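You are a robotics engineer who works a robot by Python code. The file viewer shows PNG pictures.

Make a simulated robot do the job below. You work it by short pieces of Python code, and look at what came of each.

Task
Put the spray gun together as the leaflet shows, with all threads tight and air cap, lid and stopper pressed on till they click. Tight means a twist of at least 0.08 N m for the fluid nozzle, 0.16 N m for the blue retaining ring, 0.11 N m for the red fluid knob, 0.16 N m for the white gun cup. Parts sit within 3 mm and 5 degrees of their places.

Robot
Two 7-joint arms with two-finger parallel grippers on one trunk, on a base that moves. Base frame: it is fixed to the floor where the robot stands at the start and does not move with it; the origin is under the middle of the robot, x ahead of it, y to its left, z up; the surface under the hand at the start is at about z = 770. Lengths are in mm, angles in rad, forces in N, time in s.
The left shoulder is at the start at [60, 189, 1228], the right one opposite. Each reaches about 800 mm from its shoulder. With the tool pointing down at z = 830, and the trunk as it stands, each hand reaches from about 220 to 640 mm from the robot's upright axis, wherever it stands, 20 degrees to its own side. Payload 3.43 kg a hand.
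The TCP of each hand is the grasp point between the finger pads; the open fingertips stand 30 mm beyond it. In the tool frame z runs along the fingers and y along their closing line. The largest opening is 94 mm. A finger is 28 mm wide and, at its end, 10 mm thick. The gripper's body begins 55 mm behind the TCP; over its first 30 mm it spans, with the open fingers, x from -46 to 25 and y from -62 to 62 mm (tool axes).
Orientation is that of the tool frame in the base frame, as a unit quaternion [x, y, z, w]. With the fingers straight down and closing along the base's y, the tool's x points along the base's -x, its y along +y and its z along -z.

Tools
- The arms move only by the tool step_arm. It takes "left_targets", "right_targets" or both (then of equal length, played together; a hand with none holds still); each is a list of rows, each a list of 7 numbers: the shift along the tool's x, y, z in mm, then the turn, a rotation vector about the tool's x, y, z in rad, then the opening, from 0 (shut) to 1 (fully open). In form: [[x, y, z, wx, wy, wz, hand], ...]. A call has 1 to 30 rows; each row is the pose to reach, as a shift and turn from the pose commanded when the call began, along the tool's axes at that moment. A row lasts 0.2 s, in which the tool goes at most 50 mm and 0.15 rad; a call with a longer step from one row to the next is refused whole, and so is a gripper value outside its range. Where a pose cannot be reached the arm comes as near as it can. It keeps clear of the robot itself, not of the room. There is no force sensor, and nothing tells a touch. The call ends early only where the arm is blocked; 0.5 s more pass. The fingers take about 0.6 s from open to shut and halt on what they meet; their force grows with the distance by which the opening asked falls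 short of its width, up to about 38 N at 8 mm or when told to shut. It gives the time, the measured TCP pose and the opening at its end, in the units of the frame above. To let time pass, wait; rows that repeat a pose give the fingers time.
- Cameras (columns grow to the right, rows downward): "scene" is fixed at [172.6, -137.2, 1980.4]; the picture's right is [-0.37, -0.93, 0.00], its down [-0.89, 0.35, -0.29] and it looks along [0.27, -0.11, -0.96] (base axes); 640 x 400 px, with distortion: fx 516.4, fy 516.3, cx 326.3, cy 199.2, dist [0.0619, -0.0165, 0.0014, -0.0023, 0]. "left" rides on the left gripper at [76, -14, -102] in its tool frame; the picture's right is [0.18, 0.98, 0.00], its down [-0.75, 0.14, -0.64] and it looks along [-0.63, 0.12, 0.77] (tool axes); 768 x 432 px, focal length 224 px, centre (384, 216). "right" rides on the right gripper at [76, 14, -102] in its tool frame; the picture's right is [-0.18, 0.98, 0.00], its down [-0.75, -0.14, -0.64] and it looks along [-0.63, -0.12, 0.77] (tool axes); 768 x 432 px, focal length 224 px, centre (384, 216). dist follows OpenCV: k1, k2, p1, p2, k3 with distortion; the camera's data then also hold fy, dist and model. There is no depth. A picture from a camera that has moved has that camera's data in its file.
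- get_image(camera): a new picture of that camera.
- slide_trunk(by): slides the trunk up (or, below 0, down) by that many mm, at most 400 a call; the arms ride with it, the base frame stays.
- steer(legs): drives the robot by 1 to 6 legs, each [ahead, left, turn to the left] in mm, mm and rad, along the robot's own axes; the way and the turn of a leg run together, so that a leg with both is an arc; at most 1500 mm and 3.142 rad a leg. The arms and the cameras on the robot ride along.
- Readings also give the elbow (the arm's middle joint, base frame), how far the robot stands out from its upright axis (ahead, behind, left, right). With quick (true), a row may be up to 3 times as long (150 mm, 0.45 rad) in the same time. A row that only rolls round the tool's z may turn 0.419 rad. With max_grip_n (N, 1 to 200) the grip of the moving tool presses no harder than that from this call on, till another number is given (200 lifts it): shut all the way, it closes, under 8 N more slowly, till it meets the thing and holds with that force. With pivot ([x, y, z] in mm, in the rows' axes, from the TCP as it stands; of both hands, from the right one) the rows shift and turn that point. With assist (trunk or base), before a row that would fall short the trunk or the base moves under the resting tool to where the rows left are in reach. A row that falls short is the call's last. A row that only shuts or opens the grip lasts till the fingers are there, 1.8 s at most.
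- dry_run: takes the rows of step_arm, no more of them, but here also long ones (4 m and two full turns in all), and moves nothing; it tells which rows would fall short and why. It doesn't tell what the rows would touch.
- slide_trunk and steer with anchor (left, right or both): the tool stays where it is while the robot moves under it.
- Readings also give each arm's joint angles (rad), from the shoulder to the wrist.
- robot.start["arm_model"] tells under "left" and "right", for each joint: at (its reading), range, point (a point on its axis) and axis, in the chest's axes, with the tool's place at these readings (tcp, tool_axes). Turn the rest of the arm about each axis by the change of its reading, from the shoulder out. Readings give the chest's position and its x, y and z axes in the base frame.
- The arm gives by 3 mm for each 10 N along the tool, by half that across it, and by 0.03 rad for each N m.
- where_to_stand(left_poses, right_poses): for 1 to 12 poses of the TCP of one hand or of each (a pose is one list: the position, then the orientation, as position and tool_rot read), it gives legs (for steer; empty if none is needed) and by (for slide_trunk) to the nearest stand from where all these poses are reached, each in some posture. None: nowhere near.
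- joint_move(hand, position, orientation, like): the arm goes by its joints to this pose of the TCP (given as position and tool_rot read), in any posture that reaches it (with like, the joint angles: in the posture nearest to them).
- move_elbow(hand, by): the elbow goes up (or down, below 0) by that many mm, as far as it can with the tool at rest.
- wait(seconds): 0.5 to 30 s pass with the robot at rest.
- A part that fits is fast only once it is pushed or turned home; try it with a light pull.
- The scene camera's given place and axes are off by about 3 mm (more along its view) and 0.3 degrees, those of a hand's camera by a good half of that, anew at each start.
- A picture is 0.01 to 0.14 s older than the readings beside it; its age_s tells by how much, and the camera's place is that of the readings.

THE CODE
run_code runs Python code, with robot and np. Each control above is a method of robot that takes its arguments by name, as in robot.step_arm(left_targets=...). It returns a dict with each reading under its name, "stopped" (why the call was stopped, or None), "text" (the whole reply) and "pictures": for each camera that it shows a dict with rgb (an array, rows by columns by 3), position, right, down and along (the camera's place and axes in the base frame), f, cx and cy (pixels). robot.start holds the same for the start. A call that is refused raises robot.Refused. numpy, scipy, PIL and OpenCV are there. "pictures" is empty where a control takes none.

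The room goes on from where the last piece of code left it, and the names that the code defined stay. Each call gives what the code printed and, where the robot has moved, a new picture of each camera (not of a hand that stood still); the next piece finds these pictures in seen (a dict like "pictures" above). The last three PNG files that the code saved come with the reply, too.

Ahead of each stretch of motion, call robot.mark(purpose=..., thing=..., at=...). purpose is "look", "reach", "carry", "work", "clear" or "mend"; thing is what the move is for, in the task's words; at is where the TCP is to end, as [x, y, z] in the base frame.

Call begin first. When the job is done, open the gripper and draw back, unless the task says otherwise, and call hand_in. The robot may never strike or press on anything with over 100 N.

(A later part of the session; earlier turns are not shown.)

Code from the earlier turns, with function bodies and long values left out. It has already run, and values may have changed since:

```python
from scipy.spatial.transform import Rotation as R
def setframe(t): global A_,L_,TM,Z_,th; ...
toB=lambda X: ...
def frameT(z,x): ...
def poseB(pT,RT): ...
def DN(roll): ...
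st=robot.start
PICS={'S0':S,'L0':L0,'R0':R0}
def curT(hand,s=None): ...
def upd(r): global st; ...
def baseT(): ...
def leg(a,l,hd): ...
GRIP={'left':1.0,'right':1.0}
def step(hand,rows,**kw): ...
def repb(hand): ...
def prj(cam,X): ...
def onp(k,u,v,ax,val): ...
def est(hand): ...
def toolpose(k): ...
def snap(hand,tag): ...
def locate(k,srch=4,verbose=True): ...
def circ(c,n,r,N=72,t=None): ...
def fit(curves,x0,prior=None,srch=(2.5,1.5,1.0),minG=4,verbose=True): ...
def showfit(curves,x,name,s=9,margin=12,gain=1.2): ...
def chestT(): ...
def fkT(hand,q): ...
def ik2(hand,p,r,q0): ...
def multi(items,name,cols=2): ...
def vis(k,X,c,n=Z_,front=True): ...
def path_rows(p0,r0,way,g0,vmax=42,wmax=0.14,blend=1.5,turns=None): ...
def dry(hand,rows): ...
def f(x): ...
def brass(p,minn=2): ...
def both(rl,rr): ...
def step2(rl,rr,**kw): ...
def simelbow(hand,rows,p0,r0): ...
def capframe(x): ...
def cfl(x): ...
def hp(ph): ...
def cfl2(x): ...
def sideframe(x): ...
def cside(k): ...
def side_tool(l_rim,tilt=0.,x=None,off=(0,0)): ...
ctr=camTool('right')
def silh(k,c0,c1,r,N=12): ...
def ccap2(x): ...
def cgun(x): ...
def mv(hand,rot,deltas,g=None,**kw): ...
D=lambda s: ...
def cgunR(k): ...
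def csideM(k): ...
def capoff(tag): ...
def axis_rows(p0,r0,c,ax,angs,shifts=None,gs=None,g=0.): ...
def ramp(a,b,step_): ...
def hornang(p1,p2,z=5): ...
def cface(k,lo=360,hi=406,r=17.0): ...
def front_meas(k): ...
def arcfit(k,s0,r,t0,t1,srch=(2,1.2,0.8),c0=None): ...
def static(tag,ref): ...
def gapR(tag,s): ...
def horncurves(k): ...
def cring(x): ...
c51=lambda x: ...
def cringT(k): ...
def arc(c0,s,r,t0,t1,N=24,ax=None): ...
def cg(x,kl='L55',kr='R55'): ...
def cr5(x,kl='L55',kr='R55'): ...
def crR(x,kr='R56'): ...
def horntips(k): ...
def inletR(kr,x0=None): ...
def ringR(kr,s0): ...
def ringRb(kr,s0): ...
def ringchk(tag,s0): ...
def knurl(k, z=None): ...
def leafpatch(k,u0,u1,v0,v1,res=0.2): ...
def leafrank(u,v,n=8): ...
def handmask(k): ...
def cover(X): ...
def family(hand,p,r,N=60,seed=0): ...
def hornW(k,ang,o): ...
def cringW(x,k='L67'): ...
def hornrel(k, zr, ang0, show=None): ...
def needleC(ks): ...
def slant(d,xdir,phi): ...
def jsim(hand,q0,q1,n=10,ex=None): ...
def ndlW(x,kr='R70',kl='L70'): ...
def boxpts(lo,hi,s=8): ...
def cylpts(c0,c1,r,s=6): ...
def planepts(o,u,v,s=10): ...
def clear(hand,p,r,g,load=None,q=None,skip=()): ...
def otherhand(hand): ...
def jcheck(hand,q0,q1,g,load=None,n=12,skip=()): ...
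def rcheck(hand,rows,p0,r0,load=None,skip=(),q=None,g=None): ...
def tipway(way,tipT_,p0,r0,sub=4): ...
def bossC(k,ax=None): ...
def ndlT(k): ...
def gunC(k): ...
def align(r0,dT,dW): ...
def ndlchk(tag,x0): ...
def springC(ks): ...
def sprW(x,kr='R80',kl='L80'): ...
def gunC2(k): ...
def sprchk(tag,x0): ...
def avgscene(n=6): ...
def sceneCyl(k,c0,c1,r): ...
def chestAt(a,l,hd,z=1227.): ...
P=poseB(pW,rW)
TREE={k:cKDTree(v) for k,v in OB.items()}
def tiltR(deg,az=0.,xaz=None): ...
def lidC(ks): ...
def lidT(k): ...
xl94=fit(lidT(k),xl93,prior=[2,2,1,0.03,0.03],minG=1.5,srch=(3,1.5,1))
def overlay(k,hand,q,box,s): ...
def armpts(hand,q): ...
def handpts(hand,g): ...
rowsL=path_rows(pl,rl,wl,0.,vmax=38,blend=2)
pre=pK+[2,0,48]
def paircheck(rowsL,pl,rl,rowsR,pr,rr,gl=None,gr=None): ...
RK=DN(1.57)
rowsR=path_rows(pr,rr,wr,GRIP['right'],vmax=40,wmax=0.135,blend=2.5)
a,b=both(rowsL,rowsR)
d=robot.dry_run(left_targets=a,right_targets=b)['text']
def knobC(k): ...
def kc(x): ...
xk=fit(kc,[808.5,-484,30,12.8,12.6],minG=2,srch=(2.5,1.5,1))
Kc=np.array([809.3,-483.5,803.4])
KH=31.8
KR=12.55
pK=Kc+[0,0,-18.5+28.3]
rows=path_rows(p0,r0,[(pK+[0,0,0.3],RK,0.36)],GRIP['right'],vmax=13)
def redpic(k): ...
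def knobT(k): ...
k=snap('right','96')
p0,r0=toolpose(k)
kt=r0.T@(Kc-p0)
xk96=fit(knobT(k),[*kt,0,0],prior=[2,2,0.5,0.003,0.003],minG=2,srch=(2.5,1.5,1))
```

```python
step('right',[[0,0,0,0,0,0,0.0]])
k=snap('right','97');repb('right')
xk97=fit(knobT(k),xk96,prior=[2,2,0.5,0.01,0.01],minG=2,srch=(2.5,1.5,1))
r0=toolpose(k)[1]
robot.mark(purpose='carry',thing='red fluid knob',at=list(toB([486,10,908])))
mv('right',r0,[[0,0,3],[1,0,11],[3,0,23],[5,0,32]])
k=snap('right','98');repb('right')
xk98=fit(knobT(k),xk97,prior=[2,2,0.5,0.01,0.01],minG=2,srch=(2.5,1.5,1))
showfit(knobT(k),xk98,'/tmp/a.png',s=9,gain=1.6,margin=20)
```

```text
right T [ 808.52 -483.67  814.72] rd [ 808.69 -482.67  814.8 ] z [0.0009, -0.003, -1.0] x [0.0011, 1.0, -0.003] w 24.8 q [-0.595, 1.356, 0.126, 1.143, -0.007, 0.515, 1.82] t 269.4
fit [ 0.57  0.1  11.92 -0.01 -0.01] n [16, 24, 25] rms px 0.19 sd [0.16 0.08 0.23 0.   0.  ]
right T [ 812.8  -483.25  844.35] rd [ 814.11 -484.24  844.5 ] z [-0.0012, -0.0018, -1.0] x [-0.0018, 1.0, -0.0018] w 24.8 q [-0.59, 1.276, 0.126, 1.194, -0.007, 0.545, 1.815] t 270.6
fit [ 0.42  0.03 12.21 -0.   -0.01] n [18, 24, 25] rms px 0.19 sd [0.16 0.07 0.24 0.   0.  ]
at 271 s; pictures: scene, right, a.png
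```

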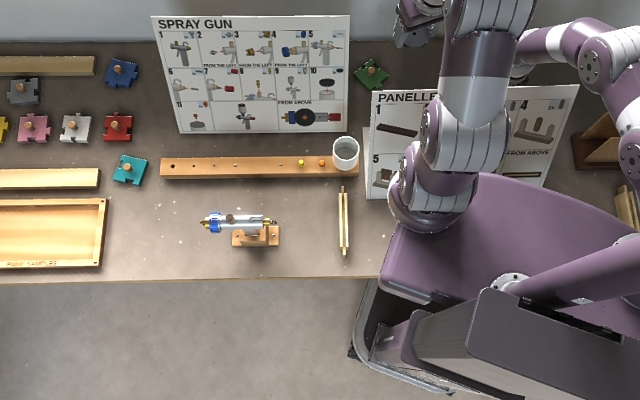

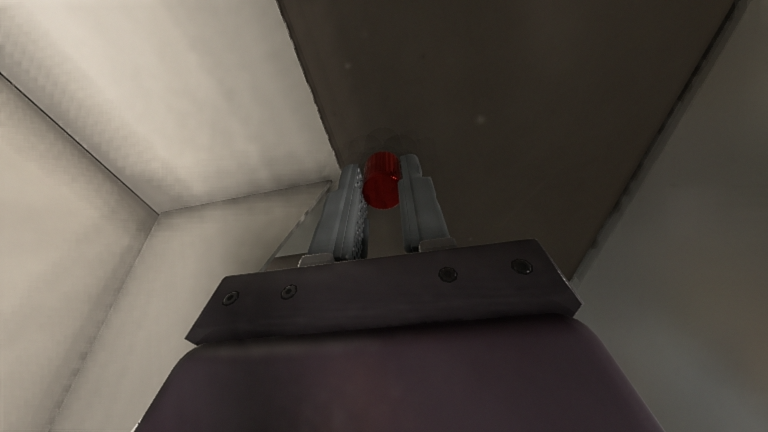

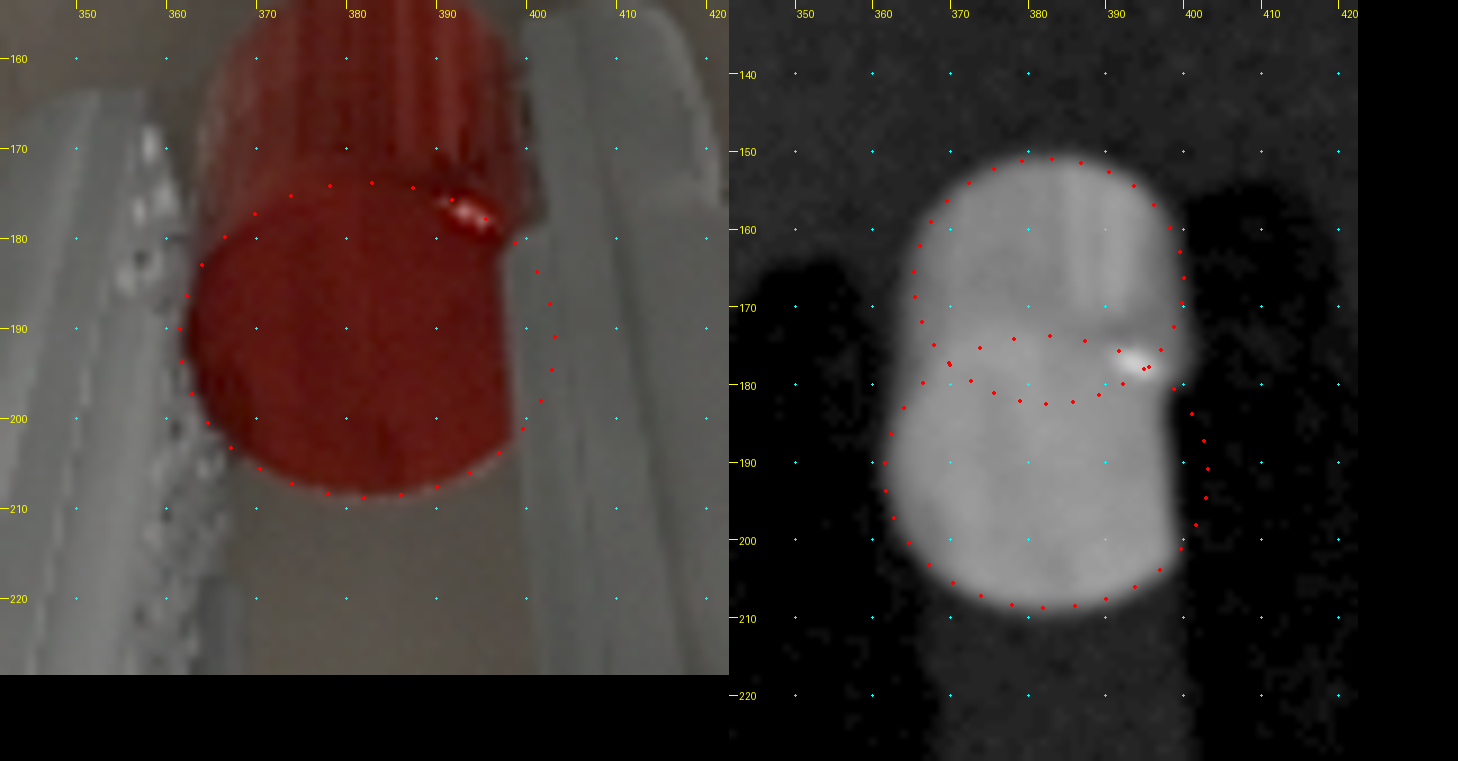

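```python
kT=np.array([0.5,0.05,12.0]);kE=np.array([0.3,0.05,43.8]);loadK=cylpts(kT,kE,12.6,4)
TREE.pop('knob',None);TREE.pop('other',None)
W2=(136,120,0.0)
CHF=chestT();CH=chestAt(*W2)
GA4=np.array([-0.008,1,-0.012]);GA4/=np.linalg.norm(GA4);RB=np.array([485.6,49.2,908.3])
def HR4(roll): return frameT(GA4,[0,0,1])@R.from_rotvec([0,0,roll]).as_matrix()
for s in (45,5,-12):
    q,e1,e2=ik2('right',RB-GA4*s-HR4(0.15)@kE,HR4(0.15),np.array([0.5,1.5,0.2,1.5,-2.0,-1.5,-2.8]));print(s,q,round(e1,1))
res=[]
for j1 in (0.0,0.3,0.6,0.9):
  for rad in (290,350):
    for dz,s in ((0,50),(50,55),(100,60)):
        CH=chestAt(*W2);sh=fkT('right',np.zeros(7))[2][1];u=np.array([np.cos(-j1),np.sin(-j1),0]);p=sh+u*rad;p[2]=1120
        qa=ik2('right',p,frameT([0,0,-1],-u),np.array([j1,0.2,0.1,2.1,0,0.7,0]))[0];qa[6]=0.6
        qb=ik2('right',RB-GA4*s+[0,0,dz]-HR4(0.15)@kE,HR4(0.15),np.array([0.6,1.4,0.1,1.5,-2.0,-1.5,-2.8]))[0]
        m=min((clear('right',*fkT('right',qa+(qb-qa)*f)[:2],0.27,loadK,qa+(qb-qa)*f) or [(150,'')])[0] for f in np.linspace(0,0.95,14))
        print(j1,rad,dz,m)
CH=CHF
```

```text
45 [ 0.54  1.51  0.2   1.45 -2.12 -1.55 -3.  ] 0.0
5 [ 0.44  1.33  0.56  1.26 -2.02 -1.55 -3.  ] 0.4
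-12 [ 0.39  1.29  0.67  1.21 -1.97 -1.55 -3.  ] 0.5
0.0 290 0 (1, 'cup')
0.0 290 50 (28, 'cup')
0.0 290 100 (41, 'leafD')
0.0 350 0 (1, 'cup')
0.0 350 50 (2, 'leafD')
0.0 350 100 (11, 'leafD')
0.3 290 0 (1, 'cup')
0.3 290 50 (6, 'leafD')
0.3 290 100 (23, 'leafD')
0.3 350 0 (0, 'leafD')
0.3 350 50 (1, 'leafD')
0.3 350 100 (1, 'leafD')
0.6 290 0 (1, 'cup')
0.6 290 50 (9, 'leafD')
0.6 290 100 (31, 'leafD')
0.6 350 0 (0, 'leafD')
0.6 350 50 (2, 'leafD')
0.6 350 100 (9, 'leafD')
0.9 290 0 (1, 'leafD')
0.9 290 50 (19, 'leafD')
0.9 290 100 (42, 'leafD')
0.9 350 0 (0, 'cup')
0.9 350 50 (3, 'leafD')
0.9 350 100 (24, 'leafD')
at 271 s; pictures: none, as the robot has not moved
```

```python
W2=(136,150,0.0)
for j1 in (-0.3,-0.1,0.1):
  for rad in (280,310):
    for dz,s in ((70,55),(100,60)):
        CH=chestAt(*W2);sh=fkT('right',np.zeros(7))[2][1];u=np.array([np.cos(-j1),np.sin(-j1),0]);p=sh+u*rad;p[2]=1120
        qa=ik2('right',p,frameT([0,0,-1],-u),np.array([j1,0.2,0.1,2.1,0,0.7,0]))[0];qa[6]=0.3
        qb=ik2('right',RB-GA4*s+[0,0,dz]-HR4(0.4)@kE,HR4(0.4),np.array([0.6,1.4,0.1,1.5,-2.0,-1.5,-2.8]))[0]
        m=min((clear('right',*fkT('right',qa+(qb-qa)*f)[:2],0.27,loadK,qa+(qb-qa)*f) or [(150,'')])[0] for f in np.linspace(0,0.95,14))
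        print(j1,rad,dz,m,np.round(qb,2))
CH=CHF
pr,rr=est('right');sh=fkT('right',np.zeros(7))[2][1];azw=np.arctan2(CH[1][1,0],CH[1][0,0])+0.1
u=np.array([np.cos(azw),np.sin(azw),0]);pE=sh+u*290;pE[2]=1122;RE=DN(0.75)
wr=[(np.array([828,-487,915.]),rr,0),(np.array([828,-505,1000.]),rr,0),(np.array([805,-555,1105.]),DN(1.45),0),(np.array([750,-600,1122.]),DN(1.2),0),(pE,RE,0)]
rowsR=path_rows(pr,rr,wr,0.,vmax=40,wmax=0.135,blend=2.5)
otherhand('left');rcheck('right',rowsR,pr,rr,loadK,g=0.27);dry('right',rowsR)
```

```text
-0.3 280 70 (44, 'leafD') [ 0.64  1.34  0.1   1.65 -2.21 -1.59 -2.7 ]
-0.3 280 100 (57, 'leafD') [ 0.65  1.25  0.1   1.72 -2.22 -1.6  -2.68]
-0.3 310 70 (35, 'leafD') [ 0.64  1.34  0.1   1.65 -2.21 -1.59 -2.7 ]
-0.3 310 100 (47, 'leafD') [ 0.65  1.25  0.1   1.72 -2.22 -1.6  -2.68]
-0.1 280 70 (43, 'leafD') [ 0.64  1.34  0.1   1.65 -2.21 -1.59 -2.7 ]
-0.1 280 100 (57, 'leafD') [ 0.65  1.25  0.1   1.72 -2.22 -1.6  -2.68]
-0.1 310 70 (34, 'leafD') [ 0.64  1.34  0.1   1.65 -2.21 -1.59 -2.7 ]
-0.1 310 100 (49, 'leafD') [ 0.65  1.25  0.1   1.72 -2.22 -1.6  -2.68]
0.1 280 70 (31, 'leafD') [ 0.64  1.34  0.1   1.65 -2.21 -1.59 -2.7 ]
0.1 280 100 (39, 'leafD') [ 0.65  1.25  0.1   1.72 -2.22 -1.6  -2.68]
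0.1 310 70 (14, 'leafD') [ 0.64  1.34  0.1   1.65 -2.21 -1.59 -2.7 ]
0.1 310 100 (20, 'leafD') [ 0.65  1.25  0.1   1.72 -2.22 -1.6  -2.68]
0 [ 815. -484.  852.] [-0.59  1.26  0.13  1.2  -0.    0.56  1.8 ]  [(36, 'table'), (44, 'leafD'), (120, 'sill')]
1 [ 820. -485.  875.] [-0.58  1.21  0.12  1.22 -0.    0.59  1.8 ]  [(49, 'leafD'), (59, 'table'), (115, 'sill')]
2 [ 825. -489.  912.] [-0.57  1.12  0.12  1.25 -0.    0.64  1.79]  [(38, 'leafD'), (95, 'sill'), (96, 'table')]
3 [ 828. -495.  951.] [-0.56  1.03  0.12  1.29 -0.    0.7   1.78]  [(39, 'leafD'), (89, 'sill'), (117, 'other')]
4 [ 826. -504.  989.] [-0.54  0.93  0.12  1.34 -0.    0.75  1.75]  [(38, 'leafD'), (90, 'sill'), (101, 'other')]
5 [ 822. -518. 1026.] [-0.51  0.84  0.12  1.39 -0.    0.8   1.7 ]  [(54, 'leafD'), (95, 'sill'), (103, 'other')]
6 [ 815. -534. 1061.] [-0.48  0.74  0.12  1.43  0.    0.85  1.63]  [(55, 'leafD'), (108, 'sill'), (118, 'other')]
7 [ 803. -552. 1091.] [-0.45  0.65  0.12  1.49  0.    0.88  1.53]  [(52, 'leafD'), (133, 'other'), (133, 'sill')]
8 [ 782. -573. 1110.] [-0.4   0.56  0.12  1.59  0.    0.87  1.39]  [(47, 'leafD'), (135, 'holder')]
9 [ 752. -596. 1119.] [-0.35  0.46  0.12  1.73  0.    0.83  1.22]  [(38, 'leafD'), (127, 'holder')]
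10 [ 719. -616. 1122.] [-0.3   0.37  0.12  1.87  0.    0.77  1.03]  [(42, 'leafD'), (120, 'holder')]
11 [ 684. -635. 1122.] [-0.24  0.29  0.13  2.01  0.    0.71  0.85]  [(64, 'leafD'), (113, 'holder')]
12 [ 651. -653. 1122.] [-0.17  0.21  0.13  2.13  0.    0.66  0.66]  [(94, 'leafD'), (109, 'holder')]
13 [ 630. -664. 1122.] [-0.12  0.17  0.13  2.2   0.    0.64  0.54]  [(110, 'holder'), (113, 'leafD')]
14 [ 623. -668. 1122.] [-0.1   0.16  0.13  2.23  0.    0.63  0.49]  [(110, 'holder'), (119, 'leafD')]
15 rows: every row is in reach
at 271 s; pictures: scene
```

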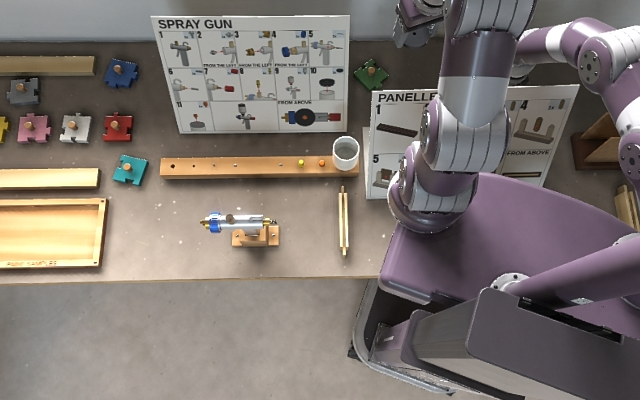

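```python
step('right',rowsR)
k=snap('right','99');xk99=fit(knobT(k),xk98,prior=[2,2,0.5,0.01,0.01],minG=2,srch=(2.5,1.5,1));repb('right')
assert abs(xk99[0]-0.45)<1 and st['right_grip_width']>23
r=upd(robot.steer(legs=[leg(W2[0]+2,W2[1]+2,0.0)]))
CH=chestT();print(baseT(),CH[0],np.degrees(np.arctan2(CH[1][1,0],CH[1][0,0])));repb('left');repb('right')
k=snap('right','100');locate(k);kl=snap('left','100');locate(kl)
xk100=fit(knobT(k),xk98,prior=[2,2,0.5,0.01,0.01],minG=2,srch=(2.5,1.5,1))
xl100=fit(lidT(kl),xl94,prior=[2,2,1,0.03,0.03],minG=1.5,srch=(3,1.5,1))
```

```text
fit [-0.49 -0.09 13.38 -0.02 -0.  ] n [22, 25, 25] rms px 0.38 sd [0.21 0.09 0.29 0.   0.  ]
right T [ 621.02 -669.32 1123.2 ] rd [ 620.94 -668.79 1124.2 ] z [0.0069, -0.0012, -1.0] x [-0.7315, 0.6819, -0.0059] w 24.8 q [-0.101, 0.122, 0.18, 2.213, 0.002, 0.62, 0.497] t 274.1
(array([142.02, 151.43]), np.float64(-0.002226186333185165)) [ 140.18  147.84 1227.3 ] -0.17576771649572395
left T [ 526.44  448.26 1117.12] rd [ 524.71  448.28 1115.2 ] z [0.1106, 0.0901, -0.9898] x [-0.757, -0.6376, -0.1427] w 59.2 q [0.302, -0.014, 0.581, 1.868, -0.099, 0.574, 0.483] t 277.6
right T [ 486.82  -11.81 1122.57] rd [ 487.08  -12.14 1122.7 ] z [0.0013, 0.0073, -1.0] x [-0.921, 0.3895, 0.0016] w 24.8 q [-0.098, 0.126, 0.18, 2.208, 0.009, 0.623, 0.489] t 277.6
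R100 n 18 ok 17 med 0.07 cor [ 0.31 -0.44 -0.06] [-1.02 -0.8  -0.29] tool [ 487.2   -12.37 1122.61] [0.0021, 0.0063, -1.0]
L100 n 6 ok 6 med 0.22 cor [-1.05  0.02 -0.95] [0.21 0.5  0.53] tool [ 525.31  448.33 1116.15] [0.1101, 0.0904, -0.9898]
fit [-0.62 -0.06 13.55 -0.   -0.  ] n [21, 25, 25] rms px 0.35 sd [0.2  0.08 0.31 0.   0.  ]
fit [-1.48  0.23 21.63  0.    0.14] n [48, 16, 18] rms px 0.19 sd [0.14 0.05 0.26 0.   0.  ]
at 278 s; pictures: scene, right, left
```

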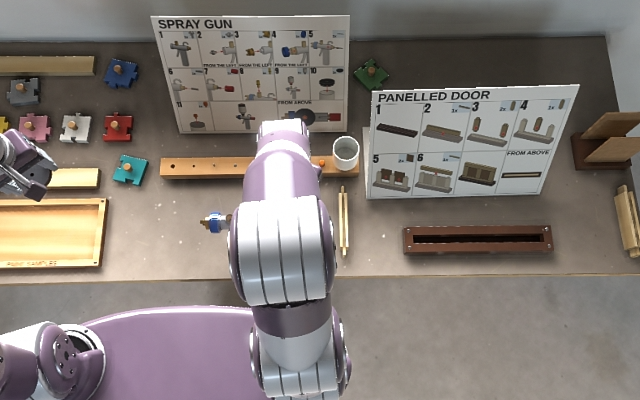

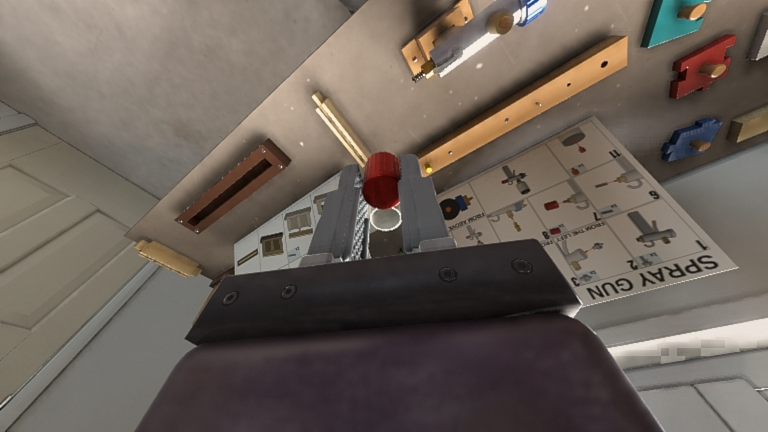

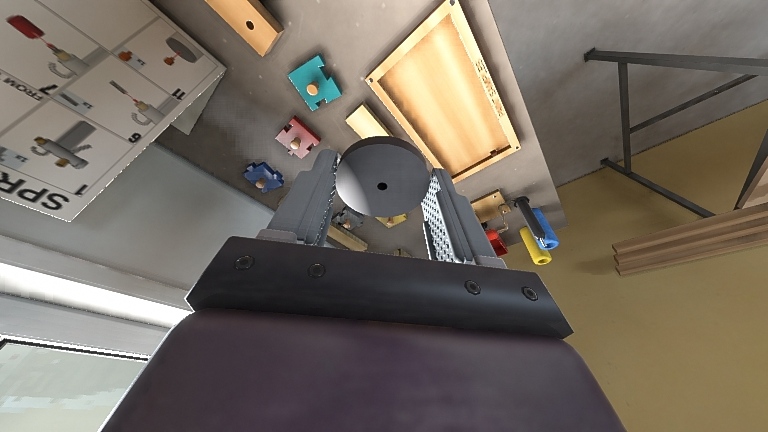

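```python
def gunTop(ks):
    def c(x):
        o=np.array(x[:3]);a=np.array([x[3],1,-0.013]);a/=np.linalg.norm(a);out=[]
        for k in ks:
            X0=circ(o,a,8.45,48);X1=circ(o+a*x[4],a,15,60);X2=circ(o+a*x[5],a,21.3,72)
            out+=[(k,None,X0,vis(k,X0,o,a)),(k,None,X1,vis(k,X1,o+a*x[4],a)&(np.abs(X1[:,0]-o[0])>6)),(k,None,X2,vis(k,X2,o+a*x[5],a))]
            out+=[(k,None,X) for X in silh(k,o+a*2,o+a*11,8.45,6)]+[(k,None,X) for X in silh(k,o+a*18,o+a*95,15,20)]
        return out
    return c
xg100=fit(gunTop(['R100']),[485.6,49.2,908.3,-0.008,14.5,106],prior=[2,2,0.01,0.02,2,2],minG=3,srch=(2,1.5,1));print(np.round(xg100[3],4))
showfit(gunTop(['R100']),xg100,'/tmp/a.png',s=10,gain=1.3)
multi([('R100',(405,45,465,95),16,dict(gain=1.4,grid=5,pts=prj('R100',np.vstack([circ(xg100[:3],GA4,8.45,16),circ(xg100[:3]+GA4*xg100[4],GA4,15,16)]))))],'/tmp/b.png')
multi([(kk,(355,140,410,215),9,dict(gain=1.6)) for kk in ('R98','R100')],'/tmp/c.png')
```

```text
fit [485.68  48.51 908.3   -0.01  13.71 106.11] n [21, 20, 13, 6, 6, 18, 16] rms px 0.34 sd [0.1  0.09 0.01 0.   0.13 0.21]
-0.0061
at 278 s; pictures: a.png, b.png, c.png
```

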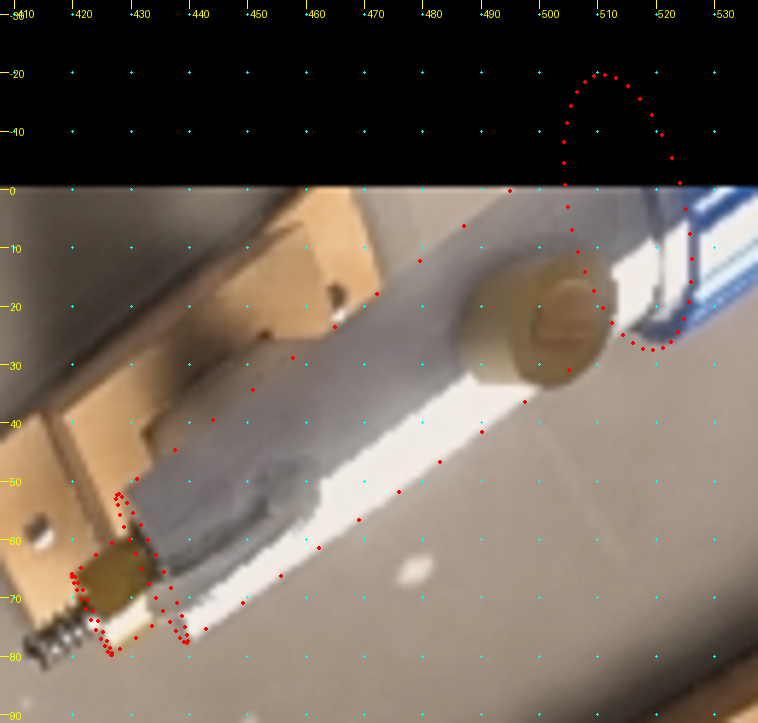

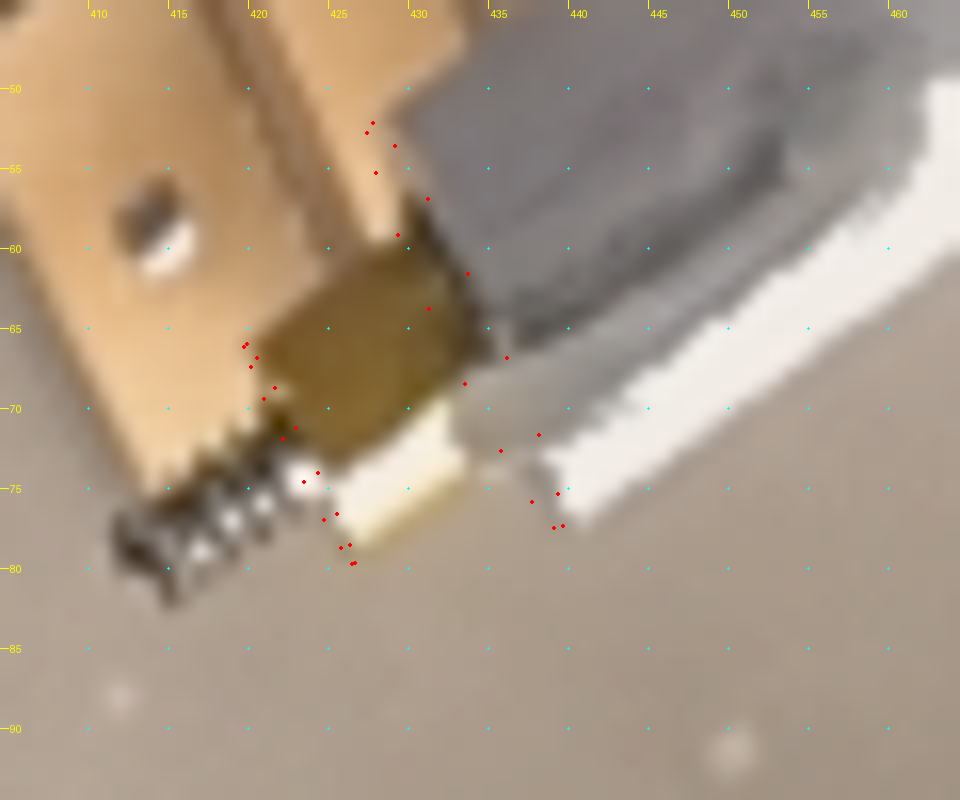

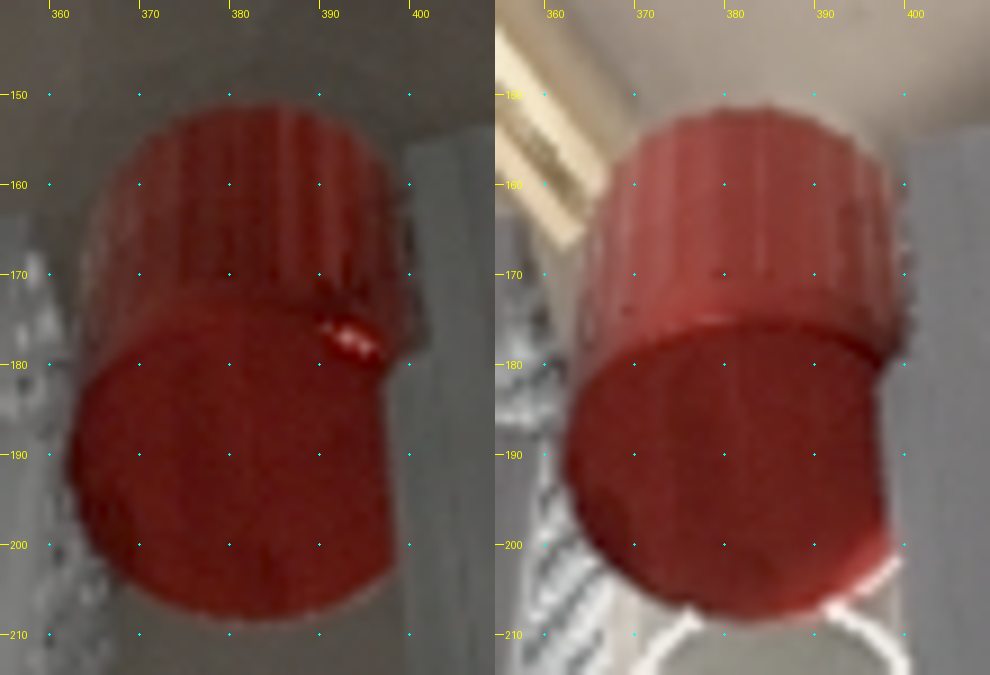

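```python
RB=np.array([485.7,48.9,908.2]);GA4=np.array([-0.006,1,-0.013]);GA4/=np.linalg.norm(GA4)
kE=np.array([0.55,0.05,43.4]);kT=np.array([0.7,0.05,11.7])
Rh=HR4(0.38);ph_=RB-GA4*58+[0,0,75]-Rh@kE
qb=ik2('right',ph_,Rh,np.array([0.6,1.35,0.1,1.6,-2.2,-1.6,-2.7]))[0];print(qb)
otherhand('left');jcheck('right',np.array(st['right_joint angles']),qb,0.27,loadK)
robot.mark(purpose='carry',thing='red fluid knob',at=list(toB(RB-Rh@kE)))
P=poseB(ph_,Rh);r=upd(robot.joint_move(hand='right',position=P[:3],orientation=P[3:],like=[float(x) for x in qb]));repb('right')
k=snap('right','101');locate(k)
xk101=fit(knobT(k),xk98,prior=[2,2,0.01,0.01,0.01],minG=2,srch=(2.5,1.5,1))
multi([(kk,(355,140,410,215),9,dict(gain=1.6)) for kk in ('R100','R101')],'/tmp/c.png')
```

```text
[ 0.64  1.32  0.1   1.67 -2.22 -1.58 -2.73]
0.0 [ 485.  -12. 1123.] [(146, 'gun')]
0.08 [ 534.  -44. 1106.] []
0.17 [ 579.  -69. 1090.] [(147, 'leafD')]
0.25 [ 617.  -86. 1075.] [(104, 'leafD'), (128, 'cup')]
0.33 [ 647.  -93. 1058.] [(72, 'leafD'), (112, 'cup')]
0.42 [ 666.  -93. 1040.] [(65, 'leafD'), (95, 'cup')]
0.5 [ 673.  -86. 1021.] [(69, 'leafD'), (80, 'cup'), (145, 'leafS')]
0.58 [ 667.  -76. 1004.] [(57, 'leafD'), (66, 'cup'), (142, 'leafS')]
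0.67 [649. -64. 989.] [(41, 'leafD'), (55, 'cup'), (126, 'filt')]
0.75 [619. -53. 979.] [(49, 'leafD'), (57, 'cup'), (119, 'filt')]
0.83 [580. -46. 974.] [(62, 'cup'), (81, 'leafD'), (106, 'boss')]
0.92 [534. -45. 976.] [(75, 'boss'), (76, 'cup'), (78, 'gun')]
1.0 [486. -53. 984.] [(74, 'boss'), (75, 'gun'), (104, 'cup')]
Traceback (most recent call last):
  File "code184", line 7, in <module>
    P=poseB(ph_,Rh);r=upd(robot.joint_move(hand='right',position=P[:3],orientation=P[3:],like=[float(x) for x in qb]));repb('right')
                          ~~~~~~~~~~~~~~~~^^^^^^^^^^^^^^^^^^^^^^^^^^^^^^^^^^^^^^^^^^^^^^^^^^^^^^^^^^^^^^^^^^^^^^^^^^^
Refused: it found no way there; nothing moved
at 278 s; pictures: scene
```

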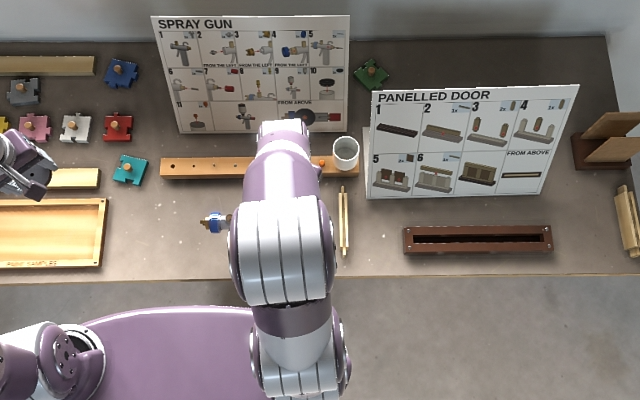

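```python
q0=np.array(st['right_joint angles']);qm=q0+(qb-q0)*0.84;qm[6]=-2.6
pm,rm,_=fkT('right',qm);print(pm,rm[:,2],qm)
jcheck('right',q0,qm,0.27,loadK,n=8)
P=poseB(pm,rm);r=upd(robot.joint_move(hand='right',position=P[:3],orientation=P[3:],like=[float(x) for x in qm]));repb('right')
k=snap('right','101');locate(k)
multi([(kk,(355,140,410,215),9,dict(gain=1.6)) for kk in ('R100','R101')],'/tmp/c.png')
```

```text
[576.1  -45.78 974.36] [ 0.26  0.89 -0.37] [ 0.52  1.13  0.11  1.76 -1.86 -1.23 -2.6 ]
0.0 [ 485.  -12. 1123.] [(146, 'gun')]
0.12 [ 546.  -52. 1101.] []
0.25 [ 600.  -79. 1082.] [(123, 'leafD'), (138, 'cup')]
0.38 [ 641.  -92. 1062.] [(78, 'leafD'), (115, 'cup')]
0.5 [ 667.  -93. 1039.] [(67, 'leafD'), (94, 'cup')]
0.62 [ 673.  -83. 1016.] [(64, 'leafD'), (75, 'cup'), (142, 'leafS')]
0.75 [658. -69. 995.] [(50, 'leafD'), (56, 'cup'), (134, 'filt')]
0.88 [625. -55. 980.] [(54, 'cup'), (61, 'leafD'), (119, 'filt')]
1.0 [576. -46. 974.] [(58, 'cup'), (85, 'leafD'), (98, 'boss')]
Traceback (most recent call last):
  File "code185", line 4, in <module>
    P=poseB(pm,rm);r=upd(robot.joint_move(hand='right',position=P[:3],orientation=P[3:],like=[float(x) for x in qm]));repb('right')
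                         ~~~~~~~~~~~~~~~~^^^^^^^^^^^^^^^^^^^^^^^^^^^^^^^^^^^^^^^^^^^^^^^^^^^^^^^^^^^^^^^^^^^^^^^^^^^
Refused: it found no way there; nothing moved
at 278 s; pictures: scene
```

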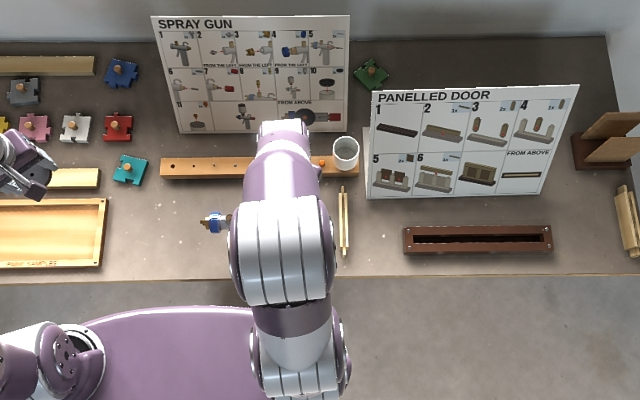

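```python
pr,rr=curT('right')
def onerow(hand,p,r,g=0.):
    p0,r0=curT(hand);return [[*map(float,r0.T@(p-p0)),*map(float,R.from_matrix(r0.T@r).as_rotvec()),g]]
print(robot.dry_run(right_targets=onerow('right',ph_,Rh))['text'])
print(robot.where_to_stand(right_poses=[poseB(ph_,Rh)])['text'])
for qm in (np.array([0.55,0.85,0.15,1.95,-2.0,-1.25,-2.6]),np.array([0.45,0.7,0.15,2.15,-1.9,-1.1,-2.5])):
    pm,rm,_=fkT('right',qm);print(pm,rm[:,2]);jcheck('right',q0,qm,0.27,loadK,n=6)
```

```text
right hand would fall short: row 1 (row 1: joint 6 at its end (1 is at the shoulder); short by 92.0 mm and 1.326 rad; another posture of the arm reaches the last pose; with assist the robot looks for a place from which the rows are in reach)
legs: []
by: 0.0
[ 537.37  -42.09 1051.28] [ 0.17  0.91 -0.38]
0.0 [ 485.  -12. 1123.] [(146, 'gun')]
0.17 [ 557.  -65. 1104.] []
0.33 [ 614.  -91. 1089.] [(108, 'leafD'), (143, 'cup')]
0.5 [ 645.  -90. 1073.] [(86, 'leafD'), (129, 'cup')]
0.67 [ 642.  -73. 1057.] [(97, 'leafD'), (116, 'cup')]
0.83 [ 604.  -52. 1047.] [(112, 'leafD'), (117, 'cup')]
1.0 [ 537.  -42. 1051.] [(115, 'gun'), (131, 'boss'), (142, 'cup')]
[ 517.56   -3.72 1064.58] [ 0.17  0.86 -0.49]
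0.0 [ 485.  -12. 1123.] [(146, 'gun')]
0.17 [ 542.  -60. 1104.] []
0.33 [ 587.  -81. 1090.] [(134, 'leafD'), (148, 'cup')]
0.5 [ 612.  -75. 1075.] [(116, 'leafD'), (131, 'cup')]
0.67 [ 609.  -53. 1062.] [(126, 'cup'), (132, 'leafD')]
0.83 [ 576.  -24. 1056.] [(133, 'gun'), (144, 'cup'), (147, 'boss')]
1.0 [ 518.   -4. 1065.] [(98, 'gun'), (124, 'boss')]
at 278 s; pictures: scene
```

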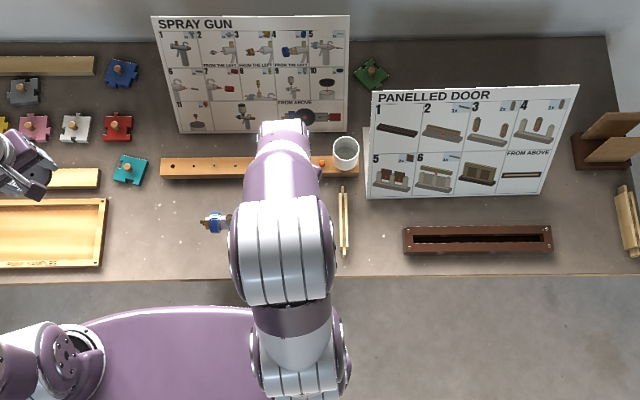

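```python
def jm(hand,qm):
    pm,rm,_=fkT(hand,qm);P=poseB(pm,rm)
    try:
        upd(robot.joint_move(hand=hand,position=P[:3],orientation=P[3:],like=[float(x) for x in qm]));repb(hand);return True
    except robot.Refused as e:
        print('refused',np.round(qm,2),e);return False
ok=jm('right',np.array([0.55,0.85,0.15,1.95,-2.0,-1.25,-2.6]))
if ok:
    k=snap('right','101');locate(k)
    multi([(kk,(355,140,410,215),9,dict(gain=1.6)) for kk in ('R100','R101')],'/tmp/c.png')
```

```text
refused [ 0.55  0.85  0.15  1.95 -2.   -1.25 -2.6 ] it found no way there; nothing moved
at 278 s; pictures: scene
```

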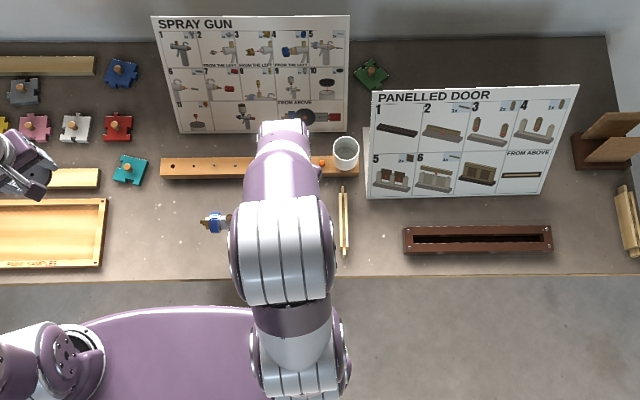

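```python
for j7 in (1.4,):
    qm=np.array([0.58,1.05,0.12,1.85,-2.05,-1.35,j7]);jcheck('right',q0,qm,0.27,loadK,n=6)
    ok=jm('right',qm)
if ok:
    k=snap('right','101');locate(k)
    multi([(kk,(355,140,410,215),9,dict(gain=1.6)) for kk in ('R100','R101')],'/tmp/c.png')
```

```text
0.0 [ 485.  -12. 1123.] [(146, 'gun')]
0.17 [ 564.  -66. 1098.] []
0.33 [ 626.  -92. 1076.] [(94, 'leafD'), (129, 'cup')]
0.5 [ 657.  -91. 1050.] [(67, 'leafD'), (106, 'cup')]
0.67 [ 649.  -72. 1026.] [(82, 'leafD'), (86, 'cup')]
0.83 [ 602.  -52. 1012.] [(91, 'cup'), (91, 'leafD'), (144, 'gun')]
1.0 [ 528.  -46. 1017.] [(91, 'gun'), (101, 'boss'), (107, 'cup')]
refused [ 0.58  1.05  0.12  1.85 -2.05 -1.35  1.4 ] it found no way there; nothing moved
at 278 s; pictures: scene
```

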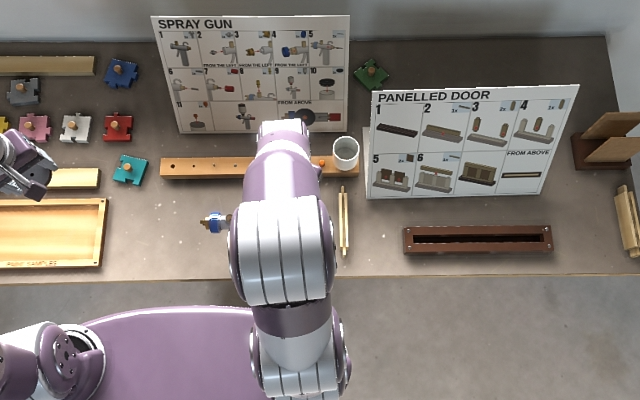

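```python
from scipy.interpolate import PchipInterpolator
def jpath(hand,keys,n=400):
    us=[k[0] for k in keys];f=PchipInterpolator(us,np.array([k[1] for k in keys],float));Q=f(np.linspace(us[0],us[-1],n))
    P=[fkT(hand,q)[:2] for q in Q];return Q,np.array([p for p,r in P]),np.array([r for p,r in P])
def resample(P,Rs,p0,r0,g=0.,vmax=42,wmax=0.142,ease=(0.35,0.75),g1=None,fixend=None):
    # shift the model path so that it starts at the measured pose
    dp=p0-P[0];dr=R.from_matrix(r0@Rs[0].T).as_rotvec();w=np.linspace(1,0,len(P))
    P=P+w[:,None]*dp;Rs=R.from_rotvec(w[:,None]*dr).as_matrix()@Rs
    c=np.maximum(np.linalg.norm(np.diff(P,axis=0),axis=1)/vmax,R.from_matrix(np.transpose(Rs[:-1],(0,2,1))@Rs[1:]).magnitude()/wmax);t=np.r_[0,np.cumsum(c)]
    n=int(np.ceil(t[-1]-2*sum(ease)));wt=np.r_[ease,np.ones(max(n,0)),ease[::-1]];s=np.cumsum(wt)/wt.sum()*t[-1]
    from scipy.spatial.transform import Slerp
    sl=Slerp(t+np.arange(len(t))*1e-9,R.from_matrix(Rs));rows=[]
    for i,x in enumerate(s):
        x=min(x,t[-1]);p=np.array([np.interp(x,t,P[:,j]) for j in range(3)]);r=sl(x).as_matrix()
        rows.append([*map(float,r0.T@(p-p0)),*map(float,R.from_matrix(r0.T@r).as_rotvec()),float(g if g1 is None else g+(g1-g)*(i+1)/len(s))])
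    return rows
q0=np.array(st['right_joint angles']);pr,rr=est('right')
keys=[(0,q0),(0.33,[0.12,0.30,0.18,2.28,0.0,-0.22,-0.35]),(0.45,[0.22,0.45,0.17,2.22,-0.5,-0.45,-0.5]),(0.65,[0.38,0.7,0.16,2.08,-1.45,-0.7,-0.6]),(1,[0.6,1.12,0.14,1.82,-2.1,-1.42,-1.35])]
Q,P_,Rs=jpath('right',keys);rowsA=resample(P_,Rs,pr,rr)
print(len(rowsA));rcheck('right',rowsA,pr,rr,loadK,g=0.27)
if len(rowsA)<=30: dry('right',rowsA)
```

```text
28
0 [ 492.  -14. 1121.] [-0.09  0.13  0.18  2.21  0.01  0.59  0.44]  [(146, 'gun')]
1 [ 503.  -18. 1118.] [-0.07  0.13  0.18  2.22  0.01  0.51  0.34]  [(145, 'gun')]
2 [ 518.  -25. 1114.] [-0.05  0.14  0.18  2.24  0.01  0.39  0.21]  [(149, 'gun')]
3 [ 535.  -34. 1111.] [-0.02  0.16  0.19  2.25  0.02  0.27  0.08]  []
4 [ 553.  -46. 1107.] [ 0.01  0.19  0.19  2.26  0.02  0.14 -0.06]  []
5 [ 572.  -61. 1103.] [ 0.05  0.23  0.19  2.27 -0.07 -0.01 -0.11]  []
6 [ 590.  -81. 1099.] [ 0.1   0.28  0.19  2.27 -0.01 -0.16 -0.3 ]  [(133, 'leafD')]
7 [ 605.  -97. 1094.] [ 0.14  0.32  0.19  2.26 -0.06 -0.28 -0.39]  [(112, 'leafD'), (150, 'cup')]
8 [ 614. -100. 1091.] [ 0.17  0.36  0.19  2.24 -0.18 -0.33 -0.43]  [(102, 'leafD'), (147, 'cup')]
9 [ 622.  -99. 1087.] [ 0.19  0.39  0.19  2.23 -0.31 -0.38 -0.45]  [(95, 'leafD'), (143, 'cup')]
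10 [ 628.  -96. 1082.] [ 0.21  0.42  0.19  2.21 -0.44 -0.42 -0.48]  [(92, 'leafD'), (139, 'cup')]
11 [ 632.  -93. 1075.] [ 0.23  0.46  0.19  2.19 -0.58 -0.47 -0.5 ]  [(90, 'leafD'), (132, 'cup')]
12 [ 633.  -88. 1067.] [ 0.26  0.49  0.19  2.17 -0.73 -0.51 -0.51]  [(89, 'leafD'), (124, 'cup')]
13 [ 631.  -82. 1058.] [ 0.28  0.53  0.19  2.15 -0.88 -0.54 -0.53]  [(92, 'leafD'), (115, 'cup')]
14 [ 626.  -76. 1049.] [ 0.3   0.56  0.19  2.13 -1.03 -0.57 -0.54]  [(99, 'leafD'), (107, 'cup')]
15 [ 619.  -70. 1039.] [ 0.33  0.6   0.19  2.11 -1.17 -0.61 -0.55]  [(99, 'cup'), (107, 'leafD')]
16 [ 610.  -65. 1028.] [ 0.35  0.64  0.19  2.09 -1.32 -0.64 -0.56]  [(92, 'cup'), (116, 'leafD')]
17 [ 600.  -61. 1018.] [ 0.38  0.69  0.19  2.06 -1.46 -0.7  -0.59]  [(88, 'cup'), (121, 'leafD'), (147, 'boss')]
18 [ 590.  -57. 1009.] [ 0.41  0.74  0.19  2.03 -1.58 -0.77 -0.63]  [(88, 'cup'), (109, 'leafD'), (131, 'boss')]
19 [ 578.  -52. 1002.] [ 0.44  0.79  0.19  2.   -1.69 -0.84 -0.69]  [(94, 'cup'), (100, 'leafD'), (117, 'boss')]
20 [565. -48. 997.] [ 0.46  0.83  0.19  1.97 -1.78 -0.91 -0.76]  [(93, 'leafD'), (102, 'cup'), (104, 'boss')]
21 [552. -45. 994.] [ 0.49  0.88  0.19  1.94 -1.87 -0.99 -0.83]  [(89, 'leafD'), (93, 'boss'), (96, 'gun')]
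22 [540. -42. 993.] [ 0.51  0.92  0.19  1.91 -1.95 -1.07 -0.92]  [(84, 'boss'), (84, 'gun'), (88, 'leafD')]
23 [528. -40. 994.] [ 0.54  0.96  0.19  1.88 -2.01 -1.15 -1.01]  [(76, 'gun'), (77, 'boss'), (83, 'cup')]
24 [518. -40. 996.] [ 0.56  1.01  0.19  1.85 -2.06 -1.23 -1.11]  [(72, 'gun'), (76, 'boss'), (79, 'cup')]
25 [ 511.  -40. 1001.] [ 0.58  1.05  0.19  1.82 -2.09 -1.32 -1.22]  [(73, 'gun'), (78, 'cup'), (79, 'boss')]
26 [ 508.  -41. 1005.] [ 0.59  1.08  0.19  1.8  -2.1  -1.39 -1.31]  [(75, 'gun'), (80, 'cup'), (84, 'boss')]
27 [ 508.  -41. 1008.] [ 0.6   1.09  0.19  1.79 -2.1  -1.42 -1.34]  [(77, 'gun'), (81, 'cup'), (87, 'boss')]
28 rows: right hand would fall short: row 26 (row 26: the arm can't take that pose from this posture; short by 5.0 mm and 3.473 rad; another posture of the arm reaches the last pose; with assist the robot looks for a place from which the rows are in reach)
at 278 s; pictures: scene
```

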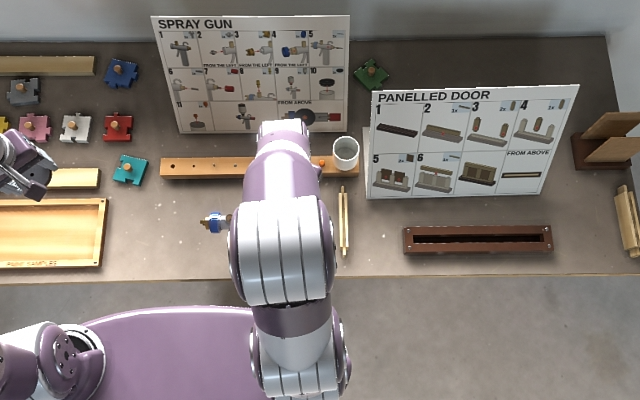

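```python
def unwrap_rows(rows):
    prev=np.zeros(3);out=[]
    for w in rows:
        v=np.array(w[3:6]);n=np.linalg.norm(v)
        if n>1e-6:
            v=min([v*(1+2*np.pi*k/n) for k in (-1,0,1)],key=lambda c:np.linalg.norm(c-prev))
        out.append(list(w[:3])+[float(x) for x in v]+[w[6]]);prev=v
    return out
keys[-1]=(1,[0.6,1.16,0.14,1.79,-2.1,-1.42,-1.35])
Q,P_,Rs=jpath('right',keys);rowsA=unwrap_rows(resample(P_,Rs,pr,rr));print(P_[-1],P_[:,2].min())
if dry('right',rowsA):
    step('right',rowsA);repb('right')
    k=snap('right','101');locate(k)
    multi([(kk,(355,140,410,215),9,dict(gain=1.6)) for kk in ('R100','R101')],'/tmp/c.png')
```

```text
[507.63 -41.31 995.8 ] 987.3551712880624
28 rows: every row is in reach
right T [504.89 -42.11 995.88] rd [507.57 -41.14 996.5 ] z [0.0786, 0.9809, -0.1779] x [0.9798, -0.1089, -0.1679] w 24.7 q [0.602, 1.021, 0.398, 1.641, -2.107, -1.433, -1.326] t 284.2
R101 n 1 ok 0 med 0.63 cor [0.83 0.37 0.27] [-0.49  1.66  1.69] tool [505.54 -41.85 996.2 ] [0.0766, 0.981, -0.1785]
at 284 s; pictures: scene, right, c.png
```

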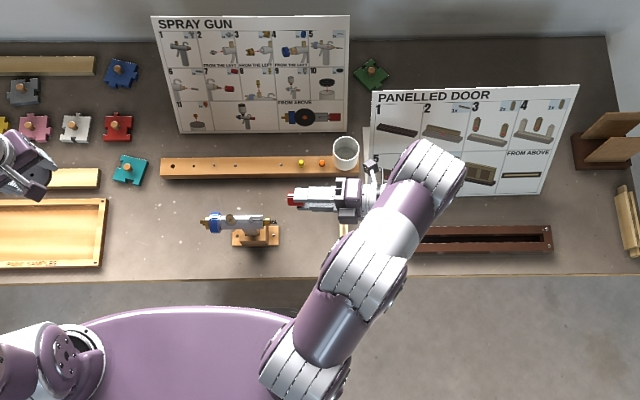

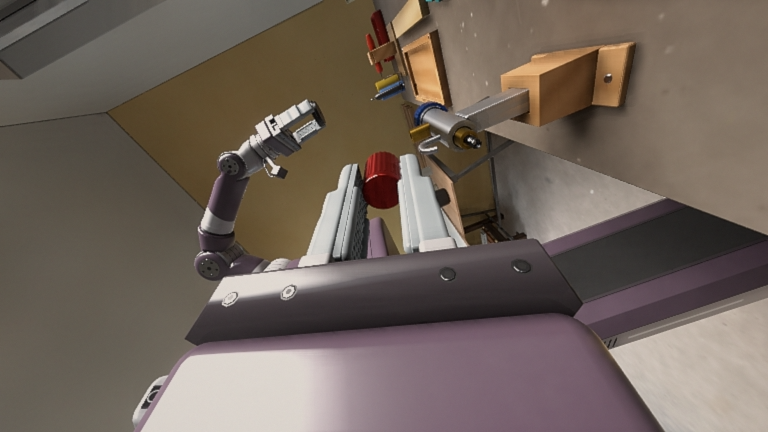

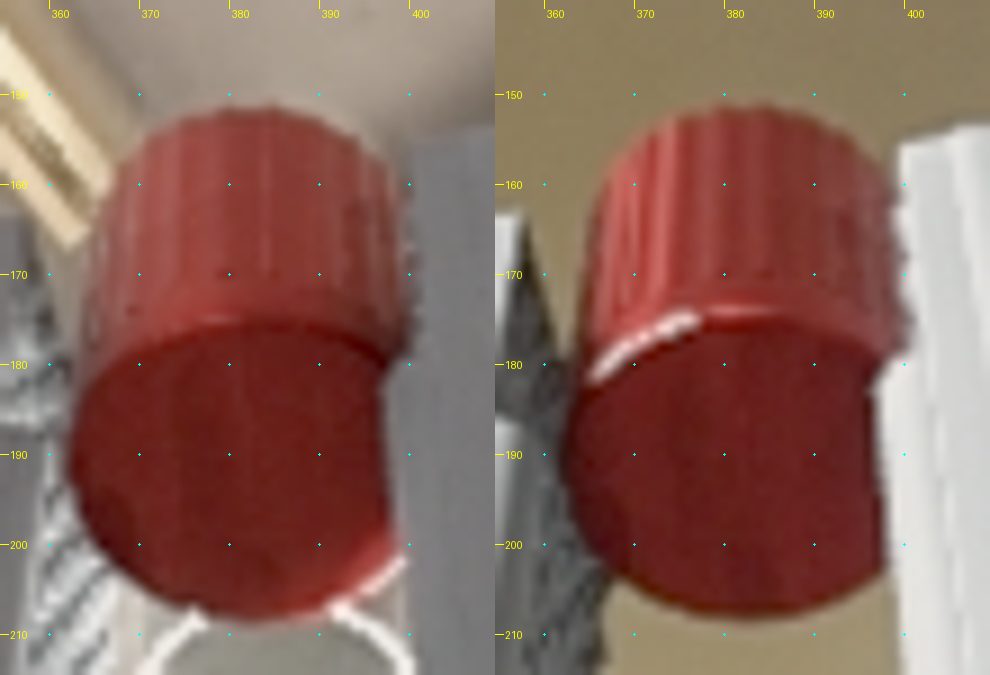

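```python
multi([('R71',(40,160,320,290),5.4,dict(gain=1.3,grid=20))],'/tmp/a.png')
multi([('R100',(300,80,385,180),8,dict(gain=1.2)),('R89',(435,10,550,100),7.5,dict(gain=1.2))],'/tmp/b.png')
multi([('L95',(150,0,260,60),8,dict(gain=1.6)),('R101',(240,130,310,195),9,dict(gain=1.3))],'/tmp/c.png')
```

```text
at 284 s; pictures: a.png, b.png, c.png
```

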